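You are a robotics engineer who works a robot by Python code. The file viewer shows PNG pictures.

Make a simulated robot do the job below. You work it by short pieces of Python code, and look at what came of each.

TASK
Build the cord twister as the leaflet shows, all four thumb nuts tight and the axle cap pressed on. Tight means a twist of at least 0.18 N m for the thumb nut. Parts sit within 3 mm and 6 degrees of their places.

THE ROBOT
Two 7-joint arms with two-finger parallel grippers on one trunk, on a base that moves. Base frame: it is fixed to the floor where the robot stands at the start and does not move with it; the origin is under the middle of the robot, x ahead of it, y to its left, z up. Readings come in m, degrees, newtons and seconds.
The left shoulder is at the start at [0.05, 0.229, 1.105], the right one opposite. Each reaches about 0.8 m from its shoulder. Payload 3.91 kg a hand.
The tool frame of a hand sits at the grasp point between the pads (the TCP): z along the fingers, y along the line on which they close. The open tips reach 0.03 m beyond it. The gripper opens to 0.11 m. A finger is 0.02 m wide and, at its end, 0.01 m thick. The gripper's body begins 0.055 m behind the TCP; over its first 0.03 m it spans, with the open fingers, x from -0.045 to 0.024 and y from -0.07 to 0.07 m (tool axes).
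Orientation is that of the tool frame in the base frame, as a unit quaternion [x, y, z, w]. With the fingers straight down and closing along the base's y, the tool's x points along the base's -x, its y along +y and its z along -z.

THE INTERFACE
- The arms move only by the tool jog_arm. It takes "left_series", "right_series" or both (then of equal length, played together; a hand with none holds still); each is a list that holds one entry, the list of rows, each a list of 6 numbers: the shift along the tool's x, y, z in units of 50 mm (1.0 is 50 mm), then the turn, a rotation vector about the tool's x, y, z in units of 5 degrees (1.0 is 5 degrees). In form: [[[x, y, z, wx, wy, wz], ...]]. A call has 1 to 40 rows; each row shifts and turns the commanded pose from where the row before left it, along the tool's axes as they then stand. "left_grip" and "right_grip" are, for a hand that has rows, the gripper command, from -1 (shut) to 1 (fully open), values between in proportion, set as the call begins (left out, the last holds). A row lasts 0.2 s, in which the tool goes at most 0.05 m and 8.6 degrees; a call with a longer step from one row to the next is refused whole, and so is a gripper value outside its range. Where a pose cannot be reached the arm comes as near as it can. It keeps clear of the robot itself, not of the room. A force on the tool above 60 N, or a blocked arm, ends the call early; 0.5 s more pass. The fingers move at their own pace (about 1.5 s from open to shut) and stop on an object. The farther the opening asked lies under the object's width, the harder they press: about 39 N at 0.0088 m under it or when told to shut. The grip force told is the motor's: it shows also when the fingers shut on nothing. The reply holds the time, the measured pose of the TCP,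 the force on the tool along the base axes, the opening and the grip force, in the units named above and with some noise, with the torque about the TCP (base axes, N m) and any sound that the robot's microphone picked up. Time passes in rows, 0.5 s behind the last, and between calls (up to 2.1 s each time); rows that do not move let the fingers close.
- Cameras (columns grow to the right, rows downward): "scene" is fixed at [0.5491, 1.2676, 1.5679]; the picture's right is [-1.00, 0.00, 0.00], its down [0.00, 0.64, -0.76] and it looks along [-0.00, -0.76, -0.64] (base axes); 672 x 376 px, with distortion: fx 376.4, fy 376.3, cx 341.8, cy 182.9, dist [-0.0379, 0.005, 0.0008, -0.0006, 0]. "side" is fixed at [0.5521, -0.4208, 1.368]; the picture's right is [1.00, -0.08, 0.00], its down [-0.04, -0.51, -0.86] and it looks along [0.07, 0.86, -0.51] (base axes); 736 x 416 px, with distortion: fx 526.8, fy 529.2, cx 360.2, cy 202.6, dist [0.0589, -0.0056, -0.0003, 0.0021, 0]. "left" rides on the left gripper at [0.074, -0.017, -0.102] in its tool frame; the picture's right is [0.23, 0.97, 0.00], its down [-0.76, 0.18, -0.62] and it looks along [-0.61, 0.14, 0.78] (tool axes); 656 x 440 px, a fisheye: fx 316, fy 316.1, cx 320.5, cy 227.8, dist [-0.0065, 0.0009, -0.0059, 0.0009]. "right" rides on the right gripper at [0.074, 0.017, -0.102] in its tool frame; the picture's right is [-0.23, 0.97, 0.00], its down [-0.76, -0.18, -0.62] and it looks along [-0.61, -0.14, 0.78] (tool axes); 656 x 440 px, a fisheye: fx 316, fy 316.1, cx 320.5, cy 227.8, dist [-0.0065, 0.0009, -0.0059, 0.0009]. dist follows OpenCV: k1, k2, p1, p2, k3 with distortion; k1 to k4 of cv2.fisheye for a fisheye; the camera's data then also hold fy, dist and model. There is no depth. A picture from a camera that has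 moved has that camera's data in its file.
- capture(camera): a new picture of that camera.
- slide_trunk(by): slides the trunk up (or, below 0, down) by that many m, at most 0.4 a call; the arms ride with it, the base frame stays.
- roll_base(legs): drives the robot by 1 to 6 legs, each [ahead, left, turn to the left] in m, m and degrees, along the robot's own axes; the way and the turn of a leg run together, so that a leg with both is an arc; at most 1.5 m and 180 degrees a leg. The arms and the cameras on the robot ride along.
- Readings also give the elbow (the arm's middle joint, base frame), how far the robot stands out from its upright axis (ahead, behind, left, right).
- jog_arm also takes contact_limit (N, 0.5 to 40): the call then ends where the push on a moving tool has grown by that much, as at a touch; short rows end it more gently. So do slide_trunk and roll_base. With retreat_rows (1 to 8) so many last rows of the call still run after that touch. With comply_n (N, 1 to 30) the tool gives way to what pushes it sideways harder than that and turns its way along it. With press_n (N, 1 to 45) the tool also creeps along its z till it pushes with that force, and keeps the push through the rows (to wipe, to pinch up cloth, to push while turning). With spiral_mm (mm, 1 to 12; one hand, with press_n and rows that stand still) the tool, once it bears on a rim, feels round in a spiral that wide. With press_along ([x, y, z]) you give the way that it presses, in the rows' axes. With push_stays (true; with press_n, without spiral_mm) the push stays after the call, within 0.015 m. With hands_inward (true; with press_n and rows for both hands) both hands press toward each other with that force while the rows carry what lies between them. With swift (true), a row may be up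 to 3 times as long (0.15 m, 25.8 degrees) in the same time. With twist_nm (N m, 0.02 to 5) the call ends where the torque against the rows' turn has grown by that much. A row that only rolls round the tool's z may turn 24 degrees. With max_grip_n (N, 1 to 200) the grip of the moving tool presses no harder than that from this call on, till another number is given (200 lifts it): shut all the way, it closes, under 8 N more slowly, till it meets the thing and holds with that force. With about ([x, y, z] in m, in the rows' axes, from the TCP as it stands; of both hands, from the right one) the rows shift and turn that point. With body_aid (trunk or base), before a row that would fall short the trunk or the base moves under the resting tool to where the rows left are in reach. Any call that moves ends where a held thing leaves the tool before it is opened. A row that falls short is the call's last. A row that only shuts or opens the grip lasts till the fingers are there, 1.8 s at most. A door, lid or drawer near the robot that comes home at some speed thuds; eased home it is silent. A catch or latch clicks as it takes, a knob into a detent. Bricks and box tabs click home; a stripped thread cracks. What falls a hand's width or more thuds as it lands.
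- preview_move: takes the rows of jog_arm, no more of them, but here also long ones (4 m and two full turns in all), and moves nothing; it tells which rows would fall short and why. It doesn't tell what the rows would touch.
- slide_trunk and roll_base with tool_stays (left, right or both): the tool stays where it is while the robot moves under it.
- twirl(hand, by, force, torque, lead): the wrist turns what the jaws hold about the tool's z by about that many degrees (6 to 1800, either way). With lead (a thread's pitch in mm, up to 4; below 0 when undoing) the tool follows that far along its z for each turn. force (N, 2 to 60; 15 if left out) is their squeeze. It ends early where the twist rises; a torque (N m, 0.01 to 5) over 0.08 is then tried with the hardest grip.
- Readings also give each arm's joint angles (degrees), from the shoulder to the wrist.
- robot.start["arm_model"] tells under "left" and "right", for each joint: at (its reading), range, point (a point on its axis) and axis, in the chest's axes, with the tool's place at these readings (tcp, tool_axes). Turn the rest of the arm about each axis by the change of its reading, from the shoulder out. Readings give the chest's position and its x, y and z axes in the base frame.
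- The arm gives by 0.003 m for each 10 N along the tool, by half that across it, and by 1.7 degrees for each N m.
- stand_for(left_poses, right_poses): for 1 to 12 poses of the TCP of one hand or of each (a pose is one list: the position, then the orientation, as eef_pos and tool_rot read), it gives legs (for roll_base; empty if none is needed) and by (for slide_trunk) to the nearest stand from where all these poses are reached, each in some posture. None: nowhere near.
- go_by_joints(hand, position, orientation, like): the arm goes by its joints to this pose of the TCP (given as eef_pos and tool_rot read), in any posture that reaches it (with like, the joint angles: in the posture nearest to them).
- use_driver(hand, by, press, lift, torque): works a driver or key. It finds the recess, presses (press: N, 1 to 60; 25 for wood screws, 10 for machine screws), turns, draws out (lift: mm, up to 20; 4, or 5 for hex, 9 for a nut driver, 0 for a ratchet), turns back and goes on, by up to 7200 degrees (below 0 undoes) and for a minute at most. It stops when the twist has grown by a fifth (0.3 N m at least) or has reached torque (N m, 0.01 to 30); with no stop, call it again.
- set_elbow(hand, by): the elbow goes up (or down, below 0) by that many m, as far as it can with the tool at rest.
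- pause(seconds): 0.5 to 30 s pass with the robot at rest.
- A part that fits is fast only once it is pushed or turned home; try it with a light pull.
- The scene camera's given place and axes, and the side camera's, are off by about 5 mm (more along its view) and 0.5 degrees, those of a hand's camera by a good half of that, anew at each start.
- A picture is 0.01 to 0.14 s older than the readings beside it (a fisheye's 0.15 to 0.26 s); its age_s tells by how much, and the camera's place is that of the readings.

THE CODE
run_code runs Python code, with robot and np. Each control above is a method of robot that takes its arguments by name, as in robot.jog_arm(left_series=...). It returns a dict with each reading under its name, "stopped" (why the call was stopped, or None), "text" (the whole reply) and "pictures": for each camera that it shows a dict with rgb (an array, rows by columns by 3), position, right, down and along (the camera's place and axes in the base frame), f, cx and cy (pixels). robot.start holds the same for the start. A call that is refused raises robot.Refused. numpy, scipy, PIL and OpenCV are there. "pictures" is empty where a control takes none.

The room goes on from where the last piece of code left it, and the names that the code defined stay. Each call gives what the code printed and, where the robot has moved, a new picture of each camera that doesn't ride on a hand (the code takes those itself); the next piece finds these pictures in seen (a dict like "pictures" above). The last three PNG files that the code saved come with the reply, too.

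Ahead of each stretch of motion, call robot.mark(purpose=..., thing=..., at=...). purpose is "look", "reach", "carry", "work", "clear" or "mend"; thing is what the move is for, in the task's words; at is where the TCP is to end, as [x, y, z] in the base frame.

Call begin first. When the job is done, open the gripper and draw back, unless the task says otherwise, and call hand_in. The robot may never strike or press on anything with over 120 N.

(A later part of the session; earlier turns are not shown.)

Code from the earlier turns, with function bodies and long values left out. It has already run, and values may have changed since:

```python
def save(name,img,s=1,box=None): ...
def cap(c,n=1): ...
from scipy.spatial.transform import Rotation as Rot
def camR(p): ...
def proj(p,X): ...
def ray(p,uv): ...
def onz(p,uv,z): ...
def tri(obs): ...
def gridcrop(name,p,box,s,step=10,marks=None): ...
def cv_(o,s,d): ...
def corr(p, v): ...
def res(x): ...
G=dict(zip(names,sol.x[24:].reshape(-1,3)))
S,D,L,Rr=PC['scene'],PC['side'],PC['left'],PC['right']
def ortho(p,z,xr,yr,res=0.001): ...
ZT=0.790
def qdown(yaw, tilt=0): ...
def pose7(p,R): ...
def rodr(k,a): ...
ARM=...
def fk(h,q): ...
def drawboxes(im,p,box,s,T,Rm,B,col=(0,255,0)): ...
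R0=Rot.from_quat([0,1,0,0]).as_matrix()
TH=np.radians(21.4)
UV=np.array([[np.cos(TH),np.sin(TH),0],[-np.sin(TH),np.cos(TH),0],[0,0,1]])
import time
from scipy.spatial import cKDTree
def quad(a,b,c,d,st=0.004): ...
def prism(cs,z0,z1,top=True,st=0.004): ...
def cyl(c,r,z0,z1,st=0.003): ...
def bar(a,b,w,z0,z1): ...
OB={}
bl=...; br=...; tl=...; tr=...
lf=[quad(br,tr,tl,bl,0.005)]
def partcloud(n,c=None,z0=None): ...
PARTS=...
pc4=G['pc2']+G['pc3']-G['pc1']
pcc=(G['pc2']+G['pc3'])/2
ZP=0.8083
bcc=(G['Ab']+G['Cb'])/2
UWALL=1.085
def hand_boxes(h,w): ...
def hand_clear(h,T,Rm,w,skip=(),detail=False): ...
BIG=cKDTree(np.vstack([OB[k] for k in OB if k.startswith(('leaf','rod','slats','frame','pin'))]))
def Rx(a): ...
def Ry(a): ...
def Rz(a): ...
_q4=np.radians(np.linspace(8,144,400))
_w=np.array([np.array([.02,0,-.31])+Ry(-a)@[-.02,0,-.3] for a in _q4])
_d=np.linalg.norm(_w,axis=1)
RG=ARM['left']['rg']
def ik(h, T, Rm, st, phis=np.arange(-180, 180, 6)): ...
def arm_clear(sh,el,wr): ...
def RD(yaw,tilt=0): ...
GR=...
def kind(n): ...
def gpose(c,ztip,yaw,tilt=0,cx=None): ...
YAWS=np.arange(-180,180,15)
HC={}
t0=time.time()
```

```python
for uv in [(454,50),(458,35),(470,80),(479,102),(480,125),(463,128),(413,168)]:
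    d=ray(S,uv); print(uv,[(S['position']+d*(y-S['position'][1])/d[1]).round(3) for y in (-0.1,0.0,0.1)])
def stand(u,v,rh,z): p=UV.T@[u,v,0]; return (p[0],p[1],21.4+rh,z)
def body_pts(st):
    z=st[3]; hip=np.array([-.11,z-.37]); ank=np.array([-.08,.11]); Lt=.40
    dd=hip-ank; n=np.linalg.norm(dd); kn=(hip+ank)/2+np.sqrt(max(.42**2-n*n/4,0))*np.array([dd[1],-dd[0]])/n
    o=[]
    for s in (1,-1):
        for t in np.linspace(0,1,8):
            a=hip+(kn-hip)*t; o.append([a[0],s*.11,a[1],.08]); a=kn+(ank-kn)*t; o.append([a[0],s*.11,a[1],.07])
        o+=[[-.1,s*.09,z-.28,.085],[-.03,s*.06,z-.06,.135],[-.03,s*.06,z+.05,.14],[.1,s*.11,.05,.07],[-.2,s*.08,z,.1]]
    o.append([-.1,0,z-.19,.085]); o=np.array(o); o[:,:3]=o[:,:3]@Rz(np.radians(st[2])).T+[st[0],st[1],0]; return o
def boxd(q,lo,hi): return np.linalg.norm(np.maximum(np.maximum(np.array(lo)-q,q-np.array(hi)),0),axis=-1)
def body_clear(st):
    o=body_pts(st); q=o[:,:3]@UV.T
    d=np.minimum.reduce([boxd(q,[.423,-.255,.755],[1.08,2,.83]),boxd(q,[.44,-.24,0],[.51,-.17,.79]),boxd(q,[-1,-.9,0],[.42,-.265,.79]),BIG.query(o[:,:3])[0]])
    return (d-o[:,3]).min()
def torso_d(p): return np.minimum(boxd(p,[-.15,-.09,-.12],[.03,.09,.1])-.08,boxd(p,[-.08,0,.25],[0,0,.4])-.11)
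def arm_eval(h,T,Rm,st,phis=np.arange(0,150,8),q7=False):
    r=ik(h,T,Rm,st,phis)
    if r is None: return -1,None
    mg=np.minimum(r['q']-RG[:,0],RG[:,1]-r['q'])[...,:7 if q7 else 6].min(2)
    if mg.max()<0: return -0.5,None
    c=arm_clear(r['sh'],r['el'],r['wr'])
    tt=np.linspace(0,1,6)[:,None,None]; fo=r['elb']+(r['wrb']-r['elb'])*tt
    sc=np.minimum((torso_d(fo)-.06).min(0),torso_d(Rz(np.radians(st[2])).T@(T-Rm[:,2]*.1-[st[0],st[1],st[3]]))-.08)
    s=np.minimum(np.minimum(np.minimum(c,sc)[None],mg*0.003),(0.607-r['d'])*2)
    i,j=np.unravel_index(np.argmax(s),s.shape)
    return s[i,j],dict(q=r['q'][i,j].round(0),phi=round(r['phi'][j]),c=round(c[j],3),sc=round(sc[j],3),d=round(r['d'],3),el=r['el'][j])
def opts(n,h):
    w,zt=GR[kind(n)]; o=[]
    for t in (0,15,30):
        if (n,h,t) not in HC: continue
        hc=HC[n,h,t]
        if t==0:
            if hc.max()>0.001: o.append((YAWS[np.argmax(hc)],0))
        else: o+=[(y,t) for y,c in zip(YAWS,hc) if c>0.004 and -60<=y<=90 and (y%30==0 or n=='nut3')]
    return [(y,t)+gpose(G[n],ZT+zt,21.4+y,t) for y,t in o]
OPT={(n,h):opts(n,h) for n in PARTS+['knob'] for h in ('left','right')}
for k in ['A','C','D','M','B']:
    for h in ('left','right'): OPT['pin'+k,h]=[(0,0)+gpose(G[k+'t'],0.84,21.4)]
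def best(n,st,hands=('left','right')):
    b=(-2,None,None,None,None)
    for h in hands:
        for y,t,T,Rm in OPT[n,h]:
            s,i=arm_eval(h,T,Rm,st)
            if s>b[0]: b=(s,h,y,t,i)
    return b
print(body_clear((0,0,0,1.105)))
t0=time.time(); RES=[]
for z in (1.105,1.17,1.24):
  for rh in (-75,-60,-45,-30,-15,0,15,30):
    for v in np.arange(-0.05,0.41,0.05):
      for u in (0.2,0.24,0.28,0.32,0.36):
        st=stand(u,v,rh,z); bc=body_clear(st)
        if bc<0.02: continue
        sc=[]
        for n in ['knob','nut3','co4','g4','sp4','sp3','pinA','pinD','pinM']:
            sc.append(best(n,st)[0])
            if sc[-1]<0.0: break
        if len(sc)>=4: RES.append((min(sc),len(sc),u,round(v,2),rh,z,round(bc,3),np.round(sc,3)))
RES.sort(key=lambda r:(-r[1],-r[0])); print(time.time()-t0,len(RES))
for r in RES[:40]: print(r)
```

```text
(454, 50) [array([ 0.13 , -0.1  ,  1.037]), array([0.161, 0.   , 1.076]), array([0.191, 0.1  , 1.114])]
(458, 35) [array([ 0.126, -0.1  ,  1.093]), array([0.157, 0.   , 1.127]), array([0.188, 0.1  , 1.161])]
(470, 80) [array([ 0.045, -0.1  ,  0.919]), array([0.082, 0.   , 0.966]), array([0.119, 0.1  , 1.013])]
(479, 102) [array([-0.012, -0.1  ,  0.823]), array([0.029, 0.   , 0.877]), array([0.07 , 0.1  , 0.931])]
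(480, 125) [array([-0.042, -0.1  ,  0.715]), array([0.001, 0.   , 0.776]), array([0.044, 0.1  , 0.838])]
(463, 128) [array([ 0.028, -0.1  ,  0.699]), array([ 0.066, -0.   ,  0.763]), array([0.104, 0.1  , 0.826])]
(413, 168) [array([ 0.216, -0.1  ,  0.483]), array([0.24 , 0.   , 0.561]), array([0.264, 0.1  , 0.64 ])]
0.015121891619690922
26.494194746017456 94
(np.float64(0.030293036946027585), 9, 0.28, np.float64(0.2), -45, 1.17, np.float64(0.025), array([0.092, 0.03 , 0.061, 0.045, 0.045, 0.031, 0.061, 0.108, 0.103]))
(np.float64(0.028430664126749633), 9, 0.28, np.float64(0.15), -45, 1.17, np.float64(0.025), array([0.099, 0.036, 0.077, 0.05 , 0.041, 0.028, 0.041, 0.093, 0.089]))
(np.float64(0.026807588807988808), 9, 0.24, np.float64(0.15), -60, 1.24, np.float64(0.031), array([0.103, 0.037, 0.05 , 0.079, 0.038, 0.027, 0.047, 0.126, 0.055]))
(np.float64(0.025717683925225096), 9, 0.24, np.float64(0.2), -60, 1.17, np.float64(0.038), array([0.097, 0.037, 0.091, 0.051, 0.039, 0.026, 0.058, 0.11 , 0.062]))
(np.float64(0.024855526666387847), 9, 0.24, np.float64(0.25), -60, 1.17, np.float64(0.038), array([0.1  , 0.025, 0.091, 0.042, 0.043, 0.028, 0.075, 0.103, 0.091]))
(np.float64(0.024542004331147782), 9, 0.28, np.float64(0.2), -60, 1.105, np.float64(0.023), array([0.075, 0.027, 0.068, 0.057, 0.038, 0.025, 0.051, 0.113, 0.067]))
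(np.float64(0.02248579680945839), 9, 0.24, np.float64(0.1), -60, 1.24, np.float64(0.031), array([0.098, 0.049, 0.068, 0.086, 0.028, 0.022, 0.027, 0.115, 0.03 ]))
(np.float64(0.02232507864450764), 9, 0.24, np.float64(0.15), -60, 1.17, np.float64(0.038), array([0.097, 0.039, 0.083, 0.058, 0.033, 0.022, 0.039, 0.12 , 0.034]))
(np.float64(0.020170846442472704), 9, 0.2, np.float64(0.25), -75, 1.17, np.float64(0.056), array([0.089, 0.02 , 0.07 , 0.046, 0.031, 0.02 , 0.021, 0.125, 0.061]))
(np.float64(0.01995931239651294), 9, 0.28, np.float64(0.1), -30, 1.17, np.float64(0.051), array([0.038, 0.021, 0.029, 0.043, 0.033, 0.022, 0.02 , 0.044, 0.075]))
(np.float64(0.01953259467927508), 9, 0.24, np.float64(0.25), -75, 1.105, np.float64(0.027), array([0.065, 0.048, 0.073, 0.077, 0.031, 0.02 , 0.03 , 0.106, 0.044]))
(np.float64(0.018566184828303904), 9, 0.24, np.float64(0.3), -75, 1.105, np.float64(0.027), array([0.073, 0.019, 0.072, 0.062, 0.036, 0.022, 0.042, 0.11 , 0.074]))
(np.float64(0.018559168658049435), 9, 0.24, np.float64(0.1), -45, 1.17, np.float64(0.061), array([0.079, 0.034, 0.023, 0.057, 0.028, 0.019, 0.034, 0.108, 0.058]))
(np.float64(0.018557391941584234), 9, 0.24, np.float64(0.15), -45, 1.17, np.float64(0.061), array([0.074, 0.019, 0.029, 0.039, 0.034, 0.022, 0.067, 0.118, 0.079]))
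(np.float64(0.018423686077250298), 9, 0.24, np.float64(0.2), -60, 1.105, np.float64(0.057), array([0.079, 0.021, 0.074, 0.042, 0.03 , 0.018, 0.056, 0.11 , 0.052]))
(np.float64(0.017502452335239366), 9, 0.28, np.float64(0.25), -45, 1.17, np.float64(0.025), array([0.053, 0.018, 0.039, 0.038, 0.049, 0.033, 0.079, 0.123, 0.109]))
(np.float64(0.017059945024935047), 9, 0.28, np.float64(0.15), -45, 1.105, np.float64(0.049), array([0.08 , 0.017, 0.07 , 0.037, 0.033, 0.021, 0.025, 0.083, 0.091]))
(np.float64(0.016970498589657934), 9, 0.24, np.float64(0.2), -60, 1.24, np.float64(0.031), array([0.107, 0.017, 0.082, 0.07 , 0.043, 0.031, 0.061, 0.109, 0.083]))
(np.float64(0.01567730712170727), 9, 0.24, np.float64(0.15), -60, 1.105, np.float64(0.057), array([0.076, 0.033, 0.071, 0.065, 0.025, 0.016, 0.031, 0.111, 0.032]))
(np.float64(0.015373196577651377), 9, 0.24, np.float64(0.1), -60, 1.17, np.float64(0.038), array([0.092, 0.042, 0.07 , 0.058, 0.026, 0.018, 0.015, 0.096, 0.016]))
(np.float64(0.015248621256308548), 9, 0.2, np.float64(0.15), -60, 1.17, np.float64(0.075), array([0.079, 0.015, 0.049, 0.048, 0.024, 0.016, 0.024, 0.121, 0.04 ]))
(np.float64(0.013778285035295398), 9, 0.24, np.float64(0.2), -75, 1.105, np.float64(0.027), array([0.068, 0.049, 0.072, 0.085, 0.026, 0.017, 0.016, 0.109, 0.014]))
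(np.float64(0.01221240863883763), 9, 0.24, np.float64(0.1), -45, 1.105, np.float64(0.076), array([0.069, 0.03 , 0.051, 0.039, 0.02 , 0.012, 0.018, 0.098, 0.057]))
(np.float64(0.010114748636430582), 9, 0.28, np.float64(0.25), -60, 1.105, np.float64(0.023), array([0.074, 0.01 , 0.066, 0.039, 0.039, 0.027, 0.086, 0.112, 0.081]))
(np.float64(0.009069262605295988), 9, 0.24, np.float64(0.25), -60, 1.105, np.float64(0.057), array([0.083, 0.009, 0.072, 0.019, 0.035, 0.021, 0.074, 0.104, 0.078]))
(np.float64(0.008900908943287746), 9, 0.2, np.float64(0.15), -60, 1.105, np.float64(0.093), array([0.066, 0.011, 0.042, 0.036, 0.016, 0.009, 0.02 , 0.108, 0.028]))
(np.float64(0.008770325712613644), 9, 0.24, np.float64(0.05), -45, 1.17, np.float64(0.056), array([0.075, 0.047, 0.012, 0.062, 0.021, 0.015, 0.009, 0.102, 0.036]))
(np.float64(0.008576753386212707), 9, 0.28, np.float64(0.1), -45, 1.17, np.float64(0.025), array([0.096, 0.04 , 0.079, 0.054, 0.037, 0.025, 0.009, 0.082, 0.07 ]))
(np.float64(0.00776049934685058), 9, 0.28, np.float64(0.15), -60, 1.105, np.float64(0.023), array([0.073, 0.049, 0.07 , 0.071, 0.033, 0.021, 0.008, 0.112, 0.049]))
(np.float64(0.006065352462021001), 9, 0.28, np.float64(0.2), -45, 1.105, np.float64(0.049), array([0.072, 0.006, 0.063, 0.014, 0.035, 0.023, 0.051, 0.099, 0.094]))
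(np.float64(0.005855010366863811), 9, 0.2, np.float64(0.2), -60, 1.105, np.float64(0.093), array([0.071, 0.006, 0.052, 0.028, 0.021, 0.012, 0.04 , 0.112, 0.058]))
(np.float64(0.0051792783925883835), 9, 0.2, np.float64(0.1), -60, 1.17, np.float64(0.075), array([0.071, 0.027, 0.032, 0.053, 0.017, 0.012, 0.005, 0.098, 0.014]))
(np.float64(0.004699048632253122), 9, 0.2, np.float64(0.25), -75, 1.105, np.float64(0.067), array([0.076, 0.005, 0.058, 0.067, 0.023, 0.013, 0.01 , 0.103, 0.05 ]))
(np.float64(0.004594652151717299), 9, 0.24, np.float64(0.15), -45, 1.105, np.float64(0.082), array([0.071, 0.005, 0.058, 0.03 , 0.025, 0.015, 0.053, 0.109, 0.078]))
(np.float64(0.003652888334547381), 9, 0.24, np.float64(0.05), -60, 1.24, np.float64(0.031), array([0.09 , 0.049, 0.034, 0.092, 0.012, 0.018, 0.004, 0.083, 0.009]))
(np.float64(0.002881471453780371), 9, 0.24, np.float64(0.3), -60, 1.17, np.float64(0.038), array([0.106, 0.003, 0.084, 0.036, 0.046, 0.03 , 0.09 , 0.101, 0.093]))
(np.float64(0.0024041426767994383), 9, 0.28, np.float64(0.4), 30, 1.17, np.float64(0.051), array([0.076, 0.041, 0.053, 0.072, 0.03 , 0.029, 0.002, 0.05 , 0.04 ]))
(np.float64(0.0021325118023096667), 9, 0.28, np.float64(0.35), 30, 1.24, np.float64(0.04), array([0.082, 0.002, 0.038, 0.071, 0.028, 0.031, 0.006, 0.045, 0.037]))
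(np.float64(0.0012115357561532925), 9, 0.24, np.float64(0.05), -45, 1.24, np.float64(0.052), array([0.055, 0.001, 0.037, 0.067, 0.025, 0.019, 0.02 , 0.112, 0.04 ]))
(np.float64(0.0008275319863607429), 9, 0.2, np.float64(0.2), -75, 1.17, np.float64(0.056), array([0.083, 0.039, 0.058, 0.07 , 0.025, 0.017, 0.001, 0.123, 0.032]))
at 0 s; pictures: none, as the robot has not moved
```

```python
for cand in [(0.25,0.19,-55,1.19),(0.265,0.19,-48,1.18)]:
    st=stand(*cand); print(cand,np.round(st,3),body_clear(st))
    for n in PARTS+['knob','pinA','pinB','pinC','pinD','pinM']:
        for h in ('left','right'):
            b=best(n,st,(h,))
            if b[0]>-0.02: print('%-6s'%n,h[0],'%.3f'%b[0],b[2],b[3],{k:(v if k!='el' else (UV@v).round(2)) for k,v in b[4].items()}.values())
```

```text
,   2.]), 112, np.float64(0.014), np.float64(0.145), np.float64(0.242), array([0.54, 0.53, 1.02])])
nut2   l 0.015 30 0 dict_values([array([ -46.,  130.,  -37.,  115.,    0.,    1., -154.]), 0, np.float64(0.015), np.float64(0.279), np.float64(0.36), array([0.75, 0.3 , 1.31])])
nut3   l 0.043 -60 30 dict_values([array([  81.,   55., -129.,   45.,  146.,  -30.,  -41.]), 48, np.float64(0.043), np.float64(0.296), np.float64(0.579), array([0.77, 0.27, 1.15])])
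nut4   l 0.008 -90 0 dict_values([array([  83.,    4., -141.,   27.,  136.,  -63.,  -20.]), 40, np.float64(0.127), np.float64(0.217), np.float64(0.603), array([0.65, 0.03, 1.14])])
cap    l 0.016 -120 0 dict_values([array([-56., 141., -15., 108., 136., -10., -63.]), 8, np.float64(0.016), np.float64(0.269), np.float64(0.39), array([0.75, 0.23, 1.31])])
knob   l 0.103 -90 0 dict_values([array([-26., 111., -39.,  86., -45.,  33., 112.]), 24, np.float64(0.103), np.float64(0.3), np.float64(0.474), array([0.74, 0.4 , 1.27])])
pinA   l 0.037 0 0 dict_values([array([ 105.,   13., -134.,  132.,   73.,  -51.,  174.]), 56, np.float64(0.147), np.float64(0.084), np.float64(0.287), array([0.68, 0.07, 1.25])])
pinA   r 0.072 0 0 dict_values([array([ 67.,   1., -98., 109.,  66., -90.,  54.]), 104, np.float64(0.148), np.float64(0.084), np.float64(0.389), array([ 0.27, -0.21,  1.07])])
pinB   l 0.043 0 0 dict_values([array([  94.,   47., -124.,  130.,   71.,  -65.,  141.]), 72, np.float64(0.09), np.float64(0.151), np.float64(0.297), array([0.77, 0.22, 1.19])])
pinB   r 0.021 0 0 dict_values([array([ 64., -16., -90.,  78.,  64., -92.,  39.]), 112, np.float64(0.105), np.float64(0.142), np.float64(0.5), array([ 0.33, -0.14,  1.06])])
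pinC   l 0.101 0 0 dict_values([array([  89.,   18., -113.,   81.,   93.,  -67.,  118.]), 72, np.float64(0.126), np.float64(0.247), np.float64(0.489), array([0.7 , 0.08, 1.18])])
pinC   r 0.055 0 0 dict_values([array([ 75.,  -5., -93.,  58.,  78., -81.,   9.]), 96, np.float64(0.145), np.float64(0.191), np.float64(0.553), array([ 0.3 , -0.2 ,  1.11])])
pinD   l 0.092 0 0 dict_values([array([  79.,    8., -100.,   83.,   81.,  -77.,  132.]), 88, np.float64(0.112), np.float64(0.217), np.float64(0.484), array([0.66, 0.04, 1.13])])
pinD   r 0.119 0 0 dict_values([array([  85.,   17., -107.,   91.,   84.,  -72.,   21.]), 80, np.float64(0.148), np.float64(0.23), np.float64(0.456), array([ 0.21, -0.27,  1.16])])
pinM   l 0.073 0 0 dict_values([array([  93.,   29., -120.,  120.,   77.,  -64.,  148.]), 72, np.float64(0.127), np.float64(0.161), np.float64(0.341), array([0.74, 0.13, 1.19])])
pinM   r 0.067 0 0 dict_values([array([ 68.,  -1., -93.,  92.,  68., -88.,  39.]), 104, np.float64(0.144), np.float64(0.161), np.float64(0.451), array([ 0.28, -0.2 ,  1.08])])
(0.265, 0.19, -48, 1.18) [  0.177   0.274 -26.6     1.18 ] 0.03105515599052444
yel    l 0.035 60 0 dict_values([array([  95.,   43., -130.,  112.,   78.,  -55.,  180.]), 64, np.float64(0.035), np.float64(0.23), np.float64(0.374), array([0.78, 0.26, 1.19])])
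blue   l 0.027 -135 0 dict_values([array([-49., 137.,  -6., 128.,  72., -22., -17.]), 24, np.float64(0.027), np.float64(0.223), np.float64(0.304), array([0.75, 0.31, 1.31])])
co2    l 0.008 90 0 dict_values([array([  93.,   53., -143.,  141.,   48.,  -60., -122.]), 64, np.float64(0.011), np.float64(0.094), np.float64(0.24), array([0.78, 0.32, 1.17])])
co4    l 0.068 -30 30 dict_values([array([-43.,  97., -10.,  69., -33.,  17., 143.]), 40, np.float64(0.071), np.float64(0.311), np.float64(0.526), array([0.72, 0.48, 1.19])])
red    l 0.024 60 0 dict_values([array([  94.,   19., -136.,  136.,   57.,  -58., -127.]), 64, np.float64(0.071), np.float64(0.054), np.float64(0.266), array([0.73, 0.14, 1.19])])
red    r 0.054 60 0 dict_values([array([ 52.,  -4., -95., 104.,  53., -97.,  -1.]), 120, np.float64(0.072), np.float64(0.054), np.float64(0.408), array([ 0.32, -0.15,  0.99])])
g1     l 0.010 -45 0 dict_values([array([-63., 142.,   8., 140.,  45., -35., 112.]), 32, np.float64(0.055), np.float64(0.131), np.float64(0.247), array([0.76, 0.26, 1.28])])
g2     l 0.018 60 0 dict_values([array([ 103.,   45., -139.,  108.,   87.,  -49.,  168.]), 56, np.float64(0.018), np.float64(0.261), np.float64(0.39), array([0.78, 0.28, 1.22])])
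g3     l 0.019 120 0 dict_values([array([ 101.,   47., -137.,   96.,   95.,  -51., -148.]), 56, np.float64(0.019), np.float64(0.288), np.float64(0.439), array([0.78, 0.29, 1.21])])
g4     l 0.050 -30 30 dict_values([array([  89.,   55., -128.,   65.,   84.,  -29.,   42.]), 56, np.float64(0.05), np.float64(0.297), np.float64(0.535), array([0.78, 0.33, 1.16])])
sp2    l 0.015 15 0 dict_values([array([ 104.,   57., -141.,   97.,   94.,  -50.,   98.]), 56, np.float64(0.015), np.float64(0.299), np.float64(0.432), array([0.78, 0.35, 1.21])])
sp3    l 0.030 -165 0 dict_values([array([144.,  52., 133., 115.,   0.,   5.,  -2.]), 0, np.float64(0.03), np.float64(0.278), np.float64(0.362), array([0.74, 0.39, 1.32])])
sp4    l 0.043 -90 0 dict_values([array([-21., 120., -66., 106.,   0.,  12.,  60.]), 0, np.float64(0.043), np.float64(0.284), np.float64(0.398), array([0.71, 0.45, 1.31])])
nut1   l 0.007 -75 0 dict_values([array([ -32.,   30.,    8.,  142.,   31., -106.,   -8.]), 136, np.float64(0.014), np.float64(0.123), np.float64(0.239), array([0.5 , 0.5 , 0.94])])
nut2   l 0.015 30 0 dict_values([array([-43., 128., -25., 117.,  92., -14., 111.]), 16, np.float64(0.015), np.float64(0.28), np.float64(0.352), array([0.75, 0.37, 1.3 ])])
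nut3   l 0.034 -60 30 dict_values([array([  84.,   45., -131.,   44.,  144.,  -30.,  -37.]), 48, np.float64(0.034), np.float64(0.286), np.float64(0.581), array([0.78, 0.27, 1.14])])
crank  r 0.004 -45 0 dict_values([array([  34.,  -22.,  -89.,   86.,   35., -105.,   96.]), 144, np.float64(0.059), np.float64(0.029), np.float64(0.474), array([ 0.33, -0.03,  0.95])])
cap    l 0.016 -120 0 dict_values([array([ 101.,   72., -136.,  108.,   81.,  -55.,  -35.]), 64, np.float64(0.016), np.float64(0.293), np.float64(0.392), array([0.76, 0.42, 1.19])])
knob   l 0.096 -90 0 dict_values([array([-31., 108., -19.,  88., 115., -42., -53.]), 40, np.float64(0.096), np.float64(0.304), np.float64(0.466), array([0.73, 0.46, 1.25])])
pinA   l 0.050 0 0 dict_values([array([ 106.,    5., -129.,  127.,   79.,  -51.,  169.]), 56, np.float64(0.146), np.float64(0.079), np.float64(0.306), array([0.68, 0.09, 1.25])])
pinA   r 0.079 0 0 dict_values([array([  87.,    4., -112.,  117.,   77.,  -72.,   68.]), 80, np.float64(0.148), np.float64(0.079), np.float64(0.351), array([ 0.33, -0.23,  1.16])])
pinB   l 0.054 0 0 dict_values([array([ 102.,   32., -129.,  126.,   78.,  -58.,  142.]), 64, np.float64(0.105), np.float64(0.146), np.float64(0.313), array([0.76, 0.21, 1.22])])
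pinB   r 0.050 0 0 dict_values([array([ 64.,  -6., -88.,  89.,  64., -94.,  46.]), 112, np.float64(0.105), np.float64(0.146), np.float64(0.462), array([ 0.35, -0.17,  1.05])])
pinC   l 0.095 0 0 dict_values([array([  85.,    9., -105.,   74.,   89.,  -73.,  115.]), 80, np.float64(0.097), np.float64(0.227), np.float64(0.51), array([0.69, 0.1 , 1.15])])
pinC   r 0.097 0 0 dict_values([array([ 80.,   9., -98.,  74.,  83., -78.,  18.]), 88, np.float64(0.148), np.float64(0.226), np.float64(0.511), array([ 0.31, -0.25,  1.12])])
pinD   l 0.062 0 0 dict_values([array([ 71.,  -2., -88.,  76.,  71., -88., 126.]), 104, np.float64(0.08), np.float64(0.189), np.float64(0.506), array([0.64, 0.07, 1.08])])
pinD   r 0.119 0 0 dict_values([array([  86.,   29., -107.,  102.,   82.,  -72.,   27.]), 80, np.float64(0.148), np.float64(0.232), np.float64(0.414), array([ 0.22, -0.3 ,  1.16])])
pinM   l 0.086 0 0 dict_values([array([  93.,   19., -117.,  115.,   81.,  -65.,  145.]), 72, np.float64(0.114), np.float64(0.157), np.float64(0.36), array([0.73, 0.14, 1.19])])
pinM   r 0.092 0 0 dict_values([array([ 75.,   9., -97., 103.,  73., -84.,  48.]), 96, np.float64(0.145), np.float64(0.157), np.float64(0.411), array([ 0.31, -0.24,  1.1 ])])
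at 0 s; pictures: none, as the robot has not moved
```

```python
def arm_clear(sh,el,wr):
    el=np.atleast_2d(el); t=np.linspace(0,1,11)[None,:,None]
    pts=np.concatenate([sh+(el[:,None]-sh)*t,el[:,None]+(wr-el[:,None])*t],1)
    rad=np.r_[np.linspace(.075,.06,10),.07,.07,np.linspace(.055,.045,9),.052]
    d=BIG.query(pts.reshape(-1,3))[0].reshape(len(el),-1)
    d=np.minimum(d,UWALL-pts@UV[0]); d=np.minimum(d,np.where(pts@UV[0]>0.36,pts[...,2]-0.82,1))
    return (d-rad).min(1)
def arm_eval(h,T,Rm,st,phis=np.arange(0,150,8),q7=False,br=None):
    r=ik(h,T,Rm,st,phis)
    if r is None: return -1,None
    mg=np.minimum(r['q']-RG[:,0],RG[:,1]-r['q'])[...,:7 if q7 else 6].min(2)
    mg[2:]=-99; mg[r['q'][...,2]>0]=-99
    if h=='left': mg[r['q'][...,5]>0]=-99
    else: mg[r['q'][...,5]<0]=-99
    if mg.max()<0: return -0.5,None
    c=arm_clear(r['sh'],r['el'],r['wr'])
    tt=np.linspace(0,1,6)[:,None,None]; fo=r['elb']+(r['wrb']-r['elb'])*tt
    sc=np.minimum((torso_d(fo)-.06).min(0),torso_d(Rz(np.radians(st[2])).T@(T-Rm[:,2]*.1-[st[0],st[1],st[3]]))-.08)
    s=np.minimum(np.minimum(np.minimum(c,sc)[None],mg*0.004),(0.607-r['d'])*2)
    i,j=np.unravel_index(np.argmax(s),s.shape)
    return s[i,j],dict(q=r['q'][i,j].round(0),phi=round(r['phi'][j]),c=round(float(c[j]),3),sc=round(float(sc[j]),3),d=round(float(r['d']),3),el=r['el'][j])
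for n in ('sp3','sp4'):
    for h in ('left','right'):
        o=[]
        for t in (0,20,35):
            for y in ([90] if t==0 else range(60,211,30)):
                T,Rm=gpose(G[n],ZT+0.008,21.4+y,t)
                if hand_clear(h,T,Rm,0.026,skip=(n,))>0.005: o.append((y,t,T,Rm))
        OPT[n,h]=o; print(n,h,[(a,b) for a,b,_,_ in o])
t0=time.time(); RES=[]
for z in (1.105,1.17,1.24,1.28):
  for rh in (-75,-60,-45,-30,-15,0,15,30,45):
    for v in np.arange(0.0,0.46,0.05):
      for u in (0.2,0.24,0.28,0.32):
        st=stand(u,v,rh,z); bc=body_clear(st)
        if bc<0.02: continue
        for h in (['left'] if rh<0 else ['right']):
            sc=[best(n,st,(h,))[0] for n in ['knob','nut3','co4','g4','sp4','sp3','pinA','pinD','pinM']]
            RES.append((h[0],u,round(float(v),2),rh,z,round(float(bc),3),np.round(sc,3)))
print(time.time()-t0,len(RES))
for nm,idx in [('all',range(9)),('no sp',[0,1,2,3,6,7,8]),('sp+pins',[4,5,6,7,8]),('sp',[4,5]),('sp+knob+pins',[0,4,5,6,7,8])]:
    print(nm)
    for r in sorted(RES,key=lambda r:-r[-1][list(idx)].min())[:7]: print(r)
```

```text
sp3 left [(90, 0), (60, 20), (90, 20), (120, 20), (150, 20), (180, 20), (210, 20), (90, 35), (120, 35), (150, 35), (180, 35), (210, 35)]
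sp3 right [(90, 0), (60, 20), (90, 20), (120, 20), (150, 20), (180, 20), (210, 20), (90, 35), (120, 35), (150, 35), (180, 35), (210, 35)]
sp4 left [(90, 0), (60, 20), (90, 20), (120, 20), (150, 20), (180, 20), (90, 35), (120, 35), (150, 35)]
sp4 right [(90, 0), (90, 20), (120, 20), (150, 20), (180, 20), (90, 35), (120, 35), (150, 35)]
108.62550616264343 1038
all
('l', 0.28, 0.1, -45, 1.28, 0.021, array([0.092, 0.023, 0.083, 0.089, 0.077, 0.076, 0.039, 0.108, 0.097]))
('l', 0.28, 0.1, -30, 1.17, 0.051, array([0.042, 0.021, 0.031, 0.044, 0.019, 0.028, 0.02 , 0.049, 0.09 ]))
('l', 0.28, 0.05, -45, 1.28, 0.021, array([0.09 , 0.036, 0.059, 0.09 , 0.067, 0.068, 0.012, 0.129, 0.065]))
('l', 0.28, 0.15, -45, 1.28, 0.021, array([0.094, 0.002, 0.089, 0.083, 0.083, 0.081, 0.069, 0.078, 0.114]))
('l', 0.24, 0.05, -45, 1.24, 0.052, array([0.059, 0.001, 0.036, 0.077, 0.039, 0.042, 0.008, 0.137, 0.049]))
('l', 0.28, 0.0, -45, 1.28, 0.021, array([ 0.086,  0.04 ,  0.023,  0.09 ,  0.056,  0.06 , -0.003,  0.121,  0.038]))
('l', 0.28, 0.05, -30, 1.17, 0.025, array([ 0.031,  0.037,  0.029,  0.062,  0.006,  0.017, -0.004,  0.076,  0.051]))
no sp
('l', 0.28, 0.1, -45, 1.28, 0.021, array([0.092, 0.023, 0.083, 0.089, 0.077, 0.076, 0.039, 0.108, 0.097]))
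('l', 0.28, 0.1, -30, 1.17, 0.051, array([0.042, 0.021, 0.031, 0.044, 0.019, 0.028, 0.02 , 0.049, 0.09 ]))
('l', 0.24, 0.15, -45, 1.17, 0.061, array([ 0.024,  0.019,  0.031,  0.042, -0.5  ,  0.015,  0.04 ,  0.101,  0.093]))
('l', 0.28, 0.05, -45, 1.28, 0.021, array([0.09 , 0.036, 0.059, 0.09 , 0.067, 0.068, 0.012, 0.129, 0.065]))
('l', 0.28, 0.25, -45, 1.17, 0.025, array([ 0.042,  0.018,  0.047,  0.042, -0.5  ,  0.044,  0.101,  0.011,  0.109]))
('l', 0.28, 0.15, -45, 1.28, 0.021, array([0.094, 0.002, 0.089, 0.083, 0.083, 0.081, 0.069, 0.078, 0.114]))
('l', 0.24, 0.05, -45, 1.24, 0.052, array([0.059, 0.001, 0.036, 0.077, 0.039, 0.042, 0.008, 0.137, 0.049]))
sp+pins
('l', 0.24, 0.25, -60, 1.28, 0.033, array([ 0.105, -1.   ,  0.096,  0.042,  0.093,  0.091,  0.114,  0.103,  0.133]))
('l', 0.24, 0.2, -60, 1.28, 0.033, array([-0.5  , -1.   ,  0.091,  0.069,  0.086,  0.085,  0.088,  0.138,  0.126]))
('l', 0.2, 0.3, -75, 1.28, 0.05, array([-0.5  , -1.   ,  0.061, -0.   ,  0.078,  0.075,  0.116,  0.124,  0.124]))
('l', 0.28, 0.15, -45, 1.28, 0.021, array([0.094, 0.002, 0.089, 0.083, 0.083, 0.081, 0.069, 0.078, 0.114]))
('l', 0.2, 0.25, -60, 1.28, 0.073, array([ 0.09 , -1.   ,  0.045, -1.   ,  0.066,  0.064,  0.118,  0.103,  0.118]))
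('l', 0.2, 0.25, -60, 1.24, 0.068, array([ 0.071, -1.   ,  0.066,  0.01 ,  0.063,  0.065,  0.104,  0.126,  0.112]))
('l', 0.24, 0.15, -45, 1.28, 0.061, array([ 0.084, -1.   ,  0.055,  0.023,  0.062,  0.064,  0.092,  0.094,  0.116]))
sp
('l', 0.24, 0.45, -60, 1.28, 0.033, array([ 0.117, -1.   ,  0.089, -1.   ,  0.106,  0.105,  0.094, -1.   ,  0.022]))
('l', 0.28, 0.4, -45, 1.28, 0.021, array([ 0.113, -1.   ,  0.1  , -1.   ,  0.108,  0.105,  0.041, -1.   ,  0.002]))
('l', 0.28, 0.35, -45, 1.28, 0.021, array([ 0.115, -1.   ,  0.101, -1.   ,  0.102,  0.105,  0.065, -1.   ,  0.06 ]))
('l', 0.28, 0.45, -45, 1.28, 0.021, array([ 0.109, -1.   ,  0.088, -1.   ,  0.107,  0.102, -0.5  , -1.   , -1.   ]))
('l', 0.24, 0.4, -60, 1.28, 0.033, array([ 0.116, -1.   ,  0.104, -1.   ,  0.1  ,  0.102,  0.112, -1.   ,  0.111]))
('l', 0.28, 0.3, -45, 1.28, 0.021, array([ 0.111, -1.   ,  0.1  , -1.   ,  0.101,  0.1  ,  0.084, -1.   ,  0.084]))
('l', 0.24, 0.35, -60, 1.28, 0.033, array([ 0.112, -1.   ,  0.106, -1.   ,  0.099,  0.102,  0.111, -1.   ,  0.119]))
sp+knob+pins
('l', 0.24, 0.25, -60, 1.28, 0.033, array([ 0.105, -1.   ,  0.096,  0.042,  0.093,  0.091,  0.114,  0.103,  0.133]))
('l', 0.28, 0.15, -45, 1.28, 0.021, array([0.094, 0.002, 0.089, 0.083, 0.083, 0.081, 0.069, 0.078, 0.114]))
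('l', 0.2, 0.25, -60, 1.28, 0.073, array([ 0.09 , -1.   ,  0.045, -1.   ,  0.066,  0.064,  0.118,  0.103,  0.118]))
('l', 0.2, 0.25, -60, 1.24, 0.068, array([ 0.071, -1.   ,  0.066,  0.01 ,  0.063,  0.065,  0.104,  0.126,  0.112]))
('l', 0.24, 0.15, -45, 1.28, 0.061, array([ 0.084, -1.   ,  0.055,  0.023,  0.062,  0.064,  0.092,  0.094,  0.116]))
('l', 0.2, 0.2, -60, 1.28, 0.073, array([ 0.083, -1.   ,  0.029,  0.002,  0.061,  0.061,  0.089,  0.146,  0.127]))
('l', 0.24, 0.2, -45, 1.24, 0.052, array([ 0.08 , -1.   ,  0.063,  0.031,  0.055,  0.061,  0.107,  0.062,  0.107]))
at 0 s; pictures: none, as the robot has not moved
```

```python
t0=time.time(); RES=[]
NN=['yel','blue','co1','co2','co3','g1','sp1','nut1','crank','cap','red','pinA','pinC','pinD','pinM']
for z in (1.22,1.26):
  for rh in (-50,-40,-30,-20):
    for v in np.arange(0.0,0.26,0.05):
      for u in (0.0,0.04,0.08,0.12,0.16):
        st=stand(u,v,rh,z); bc=body_clear(st)
        if bc<0.015: continue
        sc=[]
        for n in NN: 
            sc.append(best(n,st,('left',))[0])
            if sc[-1]<-0.1: break
        if len(sc)==len(NN): RES.append((u,round(float(v),2),rh,z,round(float(bc),3),np.round(sc,3)))
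print(time.time()-t0,len(RES),NN)
for r in sorted(RES,key=lambda r:-r[-1].min())[:14]: print(r)
RES=[]
FF=['knob','nut3','co4','g4','sp4','sp3','pinA','pinD','pinM','nut4','g2','g3','sp2','nut2','red']
for z in (1.22,1.26):
  for rh in (-55,-50,-45,-40):
    for v in (0.08,0.12,0.16):
      for u in (0.25,0.27):
        st=stand(u,v,rh,z); bc=body_clear(st)
        if bc<0.015: continue
        RES.append((u,round(float(v),2),rh,z,round(float(bc),3),np.round([best(n,st,('left',) if n!='red' else ('left','right'))[0] for n in FF],3)))
print(FF)
for r in sorted(RES,key=lambda r:-r[-1][:-1].min())[:14]: print(r)
```

```text
16.40040397644043 12 ['yel', 'blue', 'co1', 'co2', 'co3', 'g1', 'sp1', 'nut1', 'crank', 'cap', 'red', 'pinA', 'pinC', 'pinD', 'pinM']
(0.16, 0.1, -20, 1.22, 0.146, array([0.059, 0.016, 0.043, 0.043, 0.053, 0.061, 0.052, 0.023, 0.064, 0.014, 0.07 , 0.103, 0.031, 0.03 , 0.118]))
(0.16, 0.05, -20, 1.26, 0.107, array([0.059, 0.021, 0.066, 0.043, 0.102, 0.062, 0.063, 0.023, 0.064, 0.014, 0.07 , 0.101, 0.075, 0.068, 0.122]))
(0.16, 0.1, -20, 1.26, 0.157, array([0.059, 0.018, 0.069, 0.043, 0.089, 0.062, 0.077, 0.023, 0.064, 0.014, 0.07 , 0.115, 0.016, 0.025, 0.125]))
(0.16, 0.15, -30, 1.26, 0.155, array([0.059, 0.013, 0.059, 0.043, 0.07 , 0.06 , 0.074, 0.023, 0.064, 0.014, 0.07 , 0.104, 0.009, 0.033, 0.112]))
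(0.12, 0.2, -50, 1.26, 0.162, array([0.059, 0.006, 0.052, 0.043, 0.008, 0.056, 0.065, 0.023, 0.064, 0.014, 0.07 , 0.101, 0.041, 0.105, 0.119]))
(0.16, 0.15, -40, 1.26, 0.139, array([0.059, 0.006, 0.043, 0.043, 0.044, 0.06 , 0.053, 0.023, 0.064, 0.014, 0.07 , 0.098, 0.083, 0.093, 0.108]))
(0.16, 0.2, -50, 1.26, 0.125, array([0.059, 0.003, 0.038, 0.043, 0.057, 0.05 , 0.053, 0.023, 0.064, 0.014, 0.07 , 0.1  , 0.076, 0.111, 0.112]))
(0.16, 0.2, -40, 1.22, 0.135, array([ 0.059, -0.001,  0.025,  0.043,  0.02 ,  0.044,  0.049,  0.023,  0.054,  0.014,  0.063,  0.107,  0.023,  0.055,  0.114]))
(0.16, 0.2, -40, 1.26, 0.139, array([ 0.059,  0.011,  0.053,  0.043,  0.058,  0.056,  0.074,  0.023,  0.064,  0.014,  0.07 ,  0.099, -0.001,  0.044,  0.114]))
(0.12, 0.1, -20, 1.22, 0.146, array([ 0.059,  0.02 ,  0.066,  0.043,  0.082,  0.062,  0.073,  0.023,  0.064,  0.008,  0.07 ,  0.125, -0.002,  0.031,  0.133]))
(0.16, 0.25, -50, 1.22, 0.12, array([ 0.059, -0.003,  0.023,  0.043,  0.019,  0.032,  0.051,  0.022,  0.047,  0.014,  0.059,  0.109,  0.013,  0.057,  0.111]))
(0.12, 0.05, -20, 1.26, 0.107, array([ 0.059,  0.026,  0.088,  0.043,  0.115,  0.062,  0.083,  0.023,  0.064, -0.006,  0.07 ,  0.121,  0.049,  0.07 ,  0.14 ]))
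['knob', 'nut3', 'co4', 'g4', 'sp4', 'sp3', 'pinA', 'pinD', 'pinM', 'nut4', 'g2', 'g3', 'sp2', 'nut2', 'red']
(0.25, 0.12, -55, 1.22, 0.031, array([-0.5  ,  0.047,  0.053,  0.083, -0.5  , -0.5  ,  0.015,  0.144,  0.056,  0.1  ,  0.022,  0.024,  0.013, -0.5  ,  0.018]))
(0.25, 0.16, -55, 1.22, 0.031, array([-0.5  ,  0.047,  0.057,  0.075, -0.5  , -0.5  ,  0.041,  0.13 ,  0.085,  0.038,  0.022,  0.025,  0.013, -0.5  ,  0.037]))
(0.25, 0.08, -50, 1.22, 0.037, array([-0.5  ,  0.047,  0.057,  0.08 , -0.5  , -0.5  ,  0.002,  0.138,  0.042,  0.11 ,  0.022,  0.024,  0.013, -0.5  ,  0.008]))
(0.27, 0.08, -50, 1.22, 0.021, array([-0.5  ,  0.047,  0.057,  0.09 , -0.5  , -0.5  , -0.   ,  0.134,  0.039,  0.11 ,  0.022,  0.025,  0.013, -0.5  ,  0.009]))
(0.25, 0.12, -50, 1.22, 0.037, array([-0.5  ,  0.041,  0.061,  0.076, -0.5  , -0.5  ,  0.027,  0.126,  0.07 ,  0.062,  0.022,  0.025,  0.013, -0.5  ,  0.03 ]))
(0.27, 0.12, -50, 1.22, 0.021, array([-0.5  ,  0.047,  0.057,  0.088, -0.5  , -0.5  ,  0.027,  0.122,  0.067,  0.083,  0.022,  0.025,  0.013, -0.5  ,  0.025]))
(0.25, 0.16, -50, 1.22, 0.037, array([-0.5  ,  0.024,  0.061,  0.065, -0.5  ,  0.045,  0.054,  0.111,  0.1  , -0.001,  0.022,  0.025,  0.013, -0.5  ,  0.051]))
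(0.27, 0.16, -50, 1.22, 0.021, array([-0.5  ,  0.047,  0.073,  0.077, -0.5  , -0.5  ,  0.055,  0.104,  0.098,  0.019,  0.022,  0.025,  0.013, -0.5  ,  0.043]))
(0.25, 0.08, -45, 1.22, 0.044, array([-0.5  ,  0.029,  0.048,  0.073,  0.038,  0.043,  0.013,  0.127,  0.056,  0.086,  0.022,  0.025,  0.013, -0.5  ,  0.019]))
(0.27, 0.08, -45, 1.22, 0.027, array([-0.5  ,  0.047,  0.06 ,  0.084, -0.5  ,  0.032,  0.007,  0.12 ,  0.053,  0.107,  0.022,  0.025,  0.013, -0.5  ,  0.019]))
(0.25, 0.12, -45, 1.22, 0.044, array([ 0.051,  0.016,  0.052,  0.062,  0.038,  0.047,  0.039,  0.109,  0.085,  0.024,  0.022,  0.025,  0.013, -0.5  ,  0.042]))
(0.27, 0.12, -45, 1.22, 0.027, array([-0.5  ,  0.047,  0.061,  0.08 , -0.5  ,  0.053,  0.034,  0.102,  0.082,  0.045,  0.022,  0.025,  0.013, -0.5  ,  0.031]))
(0.25, 0.08, -40, 1.22, 0.051, array([ 0.056,  0.003,  0.045,  0.062,  0.036,  0.04 ,  0.024,  0.108,  0.071,  0.047,  0.022,  0.025,  0.013, -0.5  ,  0.031]))
(0.27, 0.08, -40, 1.22, 0.034, array([ 0.049,  0.039,  0.048,  0.076,  0.035,  0.045,  0.014,  0.101,  0.067,  0.069,  0.022,  0.025,  0.013, -0.5  ,  0.025]))
at 0 s; pictures: none, as the robot has not moved
```

```python
PH=np.arange(0,160,4)
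def window(h,T,Rm,st):
    r=ik(h,T,Rm,st,PH)
    if r is None or r['d']>0.598: return 0,None
    q=r['q'][0 if (r['q'][0,0,5]<0)==(h=='left') else 1]
    mg=np.minimum(q-RG[:,0],RG[:,1]-q)[:,:6].min(1); ok=(mg>4)&(q[:,2]<0)&(q[:,1]<80)
    if not ok.any(): return 0,None
    tt=np.linspace(0,1,6)[:,None,None]; fo=r['elb']+(r['wrb']-r['elb'])*tt
    sc=np.minimum((torso_d(fo)-.06).min(0),torso_d(Rz(np.radians(st[2])).T@(T-Rm[:,2]*.1-[st[0],st[1],st[3]]))-.08)
    ok&=(arm_clear(r['sh'],r['el'],r['wr'])>0.011)&(sc>0.01)
    return ok.sum()*4,((PH[ok].min(),PH[ok].max()) if ok.any() else None)
def bestw(n,st,h='left'): return max([window(h,T,Rm,st)+(y,t) for y,t,T,Rm in OPT[n,h]],key=lambda a:a[0])
t0=time.time(); RES=[]
FF=['knob','nut3','co4','g4','sp4','sp3','pinA','pinD','pinM','nut4','g2','g3','sp2','nut2']
for z in (1.2,1.24,1.27):
  for rh in (-45,-37,-30,-22,-15):
    for v in (0.0,0.04,0.08,0.12,0.16):
      for u in (0.26,0.29,0.32,0.35):
        st=stand(u,v,rh,z); bc=body_clear(st)
        if bc<0.015: continue
        sc=[]
        for n in FF:
            sc.append(bestw(n,st)[0])
            if sc[-1]==0 and n not in('nut3','pinA','nut4'): break
        if len(sc)==len(FF): RES.append((u,v,rh,z,round(float(bc),3),np.array(sc)))
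print(FF,time.time()-t0)
for r in sorted(RES,key=lambda r:-np.minimum(r[-1],30).sum())[:25]: print(r)
```

```text
['knob', 'nut3', 'co4', 'g4', 'sp4', 'sp3', 'pinA', 'pinD', 'pinM', 'nut4', 'g2', 'g3', 'sp2', 'nut2'] 23.582621574401855
(0.26, 0.08, -37, 1.24, 0.047, array([ 40,   0,  40,  96,  32,  36,  64, 100,  68, 116,  48,  36,  32,   0]))
(0.26, 0.04, -37, 1.27, 0.053, array([ 52,   0,  36, 116,  44,  44,  68, 108,  80, 116,  76,  44,  40,   0]))
(0.29, 0.08, -37, 1.27, 0.023, array([ 48,   0,  68, 124,  48,  52,  68, 100,  80, 116,  52,  48,  44,   0]))
(0.29, 0.04, -30, 1.27, 0.037, array([ 52,   0,  48, 108,  40,  44,  60,  92,  84, 116,  64,  44,  40,   0]))
(0.26, 0.04, -37, 1.24, 0.047, array([ 28,   0,  36, 124,  32,  36,  60, 104,  64, 116,  56,  36,  32,   0]))
(0.29, 0.04, -37, 1.27, 0.023, array([ 28, 112,  52, 124,  44,  48,   0, 100,  76, 116,  64,  40,  40,   0]))
(0.29, 0.0, -30, 1.24, 0.031, array([ 36, 108,  36, 124,  28,  28,   0,  92,  64, 116,  60,  36,  32,   0]))
(0.29, 0.0, -37, 1.27, 0.023, array([ 24, 104,  40, 124,  48,  52,   0, 104,  72, 116,  68,  40,  36,   0]))
(0.26, 0.04, -30, 1.24, 0.059, array([ 40,   0,  32,  56,  28,  24,  64,  92,  72, 116,  60,  40,  36,   0]))
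(0.26, 0.08, -45, 1.27, 0.038, array([ 20,   0,  52, 124,  32,  52,  60, 112,  76, 116,  60,  40,  40,   0]))
(0.29, 0.16, -37, 1.27, 0.023, array([48,  0, 68, 56, 48, 48, 80, 68, 84,  0, 48, 48, 48, 16]))
(0.29, 0.12, -37, 1.24, 0.019, array([28, 44, 52, 84, 16, 36, 84, 92, 84,  0, 40, 44, 40,  0]))
(0.26, 0.04, -45, 1.27, 0.038, array([ 12,   0,  44, 124,  56,  56,  60, 104,  76, 116,  60,  40,  40,   0]))
(0.29, 0.16, -37, 1.24, 0.019, array([40,  0, 52, 52, 32, 36, 76, 72, 84,  0, 44, 44, 48,  8]))
(0.29, 0.08, -30, 1.2, 0.036, array([ 28,  32,  32,  64,  16,  20,   0,  76,  96, 116,  32,  36,  32,   0]))
(0.29, 0.12, -30, 1.27, 0.037, array([52,  0, 64, 56, 44, 44, 76, 64, 88,  0, 48, 48, 44,  4]))
(0.26, 0.12, -37, 1.24, 0.047, array([ 40,   0,  48,  44,  36,  36,  72, 108,  72,   0,  40,  40,  40,   0]))
(0.26, 0.16, -37, 1.24, 0.047, array([40,  0, 48, 44, 36, 36, 76, 92, 72,  0, 40, 44, 40,  0]))
(0.29, 0.12, -30, 1.24, 0.031, array([40,  0, 48, 44, 36, 36, 72, 72, 80,  0, 40, 44, 40,  0]))
(0.29, 0.08, -22, 1.24, 0.045, array([44,  0, 36, 52, 32, 36, 64, 60, 80,  0, 48, 40, 36,  0]))
(0.26, 0.16, -45, 1.27, 0.038, array([ 44,   0,  68,  60,  40,  48,  72, 116,  80,   0,  44,  48,  44,   0]))
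(0.26, 0.08, -37, 1.27, 0.053, array([ 52,   0,  52,  68,  44,  48,  68, 112,  80,   0,  60,  44,  40,   0]))
(0.26, 0.12, -37, 1.27, 0.053, array([ 56,   0,  52,  80,  48,  48,  76, 104,  84,   0,  52,  48,  40,   0]))
(0.29, 0.12, -37, 1.27, 0.023, array([52,  0, 64, 56, 48, 48, 72, 96, 80,  0, 48, 48, 48,  0]))
(0.29, 0.0, -30, 1.27, 0.037, array([ 48,   0,  40, 124,  44,  40,   0,  96,  80, 116,  80,  40,  40,   0]))
at 0 s; pictures: none, as the robot has not moved
```

```python
t0=time.time(); RES=[]
NN=['yel','blue','co1','co2','co3','g1','sp1','nut1','crank','cap','red','nut2','g2','g3','sp2','pinA','pinC','pinD','pinM']
for z in (1.14,1.2,1.26):
  for rh in (-37,-25,-12,0,12):
    for v in (0.0,0.06,0.12,0.18):
      for u in (0.08,0.12,0.16,0.2):
        st=stand(u,v,rh,z); bc=body_clear(st)
        if bc<0.02: continue
        RES.append((u,v,rh,z,round(float(bc),3),np.array([[bestw(n,st,h)[0] for n in NN] for h in ('left','right')])))
print(NN,time.time()-t0)
def score(W):
    a=np.minimum(W,40); pins=a[:,-4:].min(1); e=np.minimum(a[:,:-4],pins[:,None]).max(0)
    return e[:10].sum()+0.2*e[10:].sum()+0.2*pins.sum()
for r in sorted(RES,key=lambda r:-score(r[-1]))[:12]: print(r[:5],score(r[-1])); print(r[-1])
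```

```text
['yel', 'blue', 'co1', 'co2', 'co3', 'g1', 'sp1', 'nut1', 'crank', 'cap', 'red', 'nut2', 'g2', 'g3', 'sp2', 'pinA', 'pinC', 'pinD', 'pinM'] 142.241938829422
(0.16, 0.06, -25, 1.26, 0.113) 406.4
[[112  44  80 104   0 104  96  92 104  64 100   0 116  64  32 104 120 116 112]
 [  0   0   0   0   0   0   0   0   0   0  60   0   0   0   0 104 116 112 120]]
(0.2, 0.0, -12, 1.26, 0.065) 405.6
[[112 112  80 104   0 108  96 104 104 120 100   0 116  64  28 104 116  96 116]
 [  0   0   0   0   0   0   0   0   0   0  72   0   0   0   0 104 116 104 120]]
(0.16, 0.0, -12, 1.26, 0.065) 404.0
[[116 116  84 108  12 108 100 112 104 120 104   0 116   0   0 104 120 104 116]
 [  0   0   0   0   0   0   0   0   0   0  68   0   0   0   0 108 116 104 120]]
(0.2, 0.06, -12, 1.26, 0.124) 401.59999999999997
[[116  36 100 108  32 108  96 108 104  56 104   0 116  72   0 112  52  36 120]
 [108   0   0   0   0   0  64   0   0   0 100   0   0   0   0 120 112 100 116]]
(0.12, 0.06, -25, 1.2, 0.094) 400.0
[[108  44  40  96   0  96  88  84  92  88  92   0 116  56   0  88 120 128  96]
 [  0   0   0   0   0   0   0   0   0   0   0   0   0   0   0 100 120 104 124]]
(0.16, 0.0, -12, 1.2, 0.052) 400.0
[[108 112  64  96   0  96  88 100  92 120  92   0 116  60   0  92 124 104 100]
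 [  0   0   0   0   0   0   0   0   0   0  76   0   0   0   0  96 108  88 112]]
(0.2, 0.0, 0, 1.2, 0.054) 394.4
[[112 116  88 100  20 100  92 104  96 120  96   0 120  80   0 108  40  36 112]
 [120   0   0  40   0   0  68   0   0   0 108   0 120   0   0 100  84  76 100]]
(0.12, 0.0, -12, 1.14, 0.043) 392.0
[[ 92 104  48  80   0  80  68  84  72 120  80   0 108   0   0  84 128 104  92]
 [  0   0   0   0   0   0   0   0   0   0  68   0   0   0   0  96 100  88 112]]
(0.16, 0.06, -12, 1.2, 0.112) 392.0
[[116  40  92 100   0 100  88 104  96  88  96   0 120   0   0 100  56  56 112]
 [ 96   0   0   0   0   0  72   0   0   0 108   0   0   0   0 112 104  84 104]]
(0.2, 0.18, -37, 1.26, 0.107) 392.0
[[ 84   0  92  96  44 104  64  96  96  24  76   0  84  48  40 112 116  92 116]
 [  0   0   0   0   0   0  72   0   0   0  96   0   0   0   0 120 116 112 120]]
(0.2, 0.0, -25, 1.26, 0.053) 392.0
[[112  44  24  84   0  76  96  60  76  52  96   0 112  52  44 100 116 120 104]
 [  0   0   0   0   0   0   0   0   0   0   0   0   0   0   0  80 120 112 104]]
(0.12, 0.06, -25, 1.26, 0.113) 392.0
[[116 116  76 108   0 108 100  92 104 124 104   0 116   0   0 104 116 120 112]
 [  0   0   0   0   0   0   0   0   0   0   0   0   0   0   0 104 116 116 116]]
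at 0 s; pictures: none, as the robot has not moved
```

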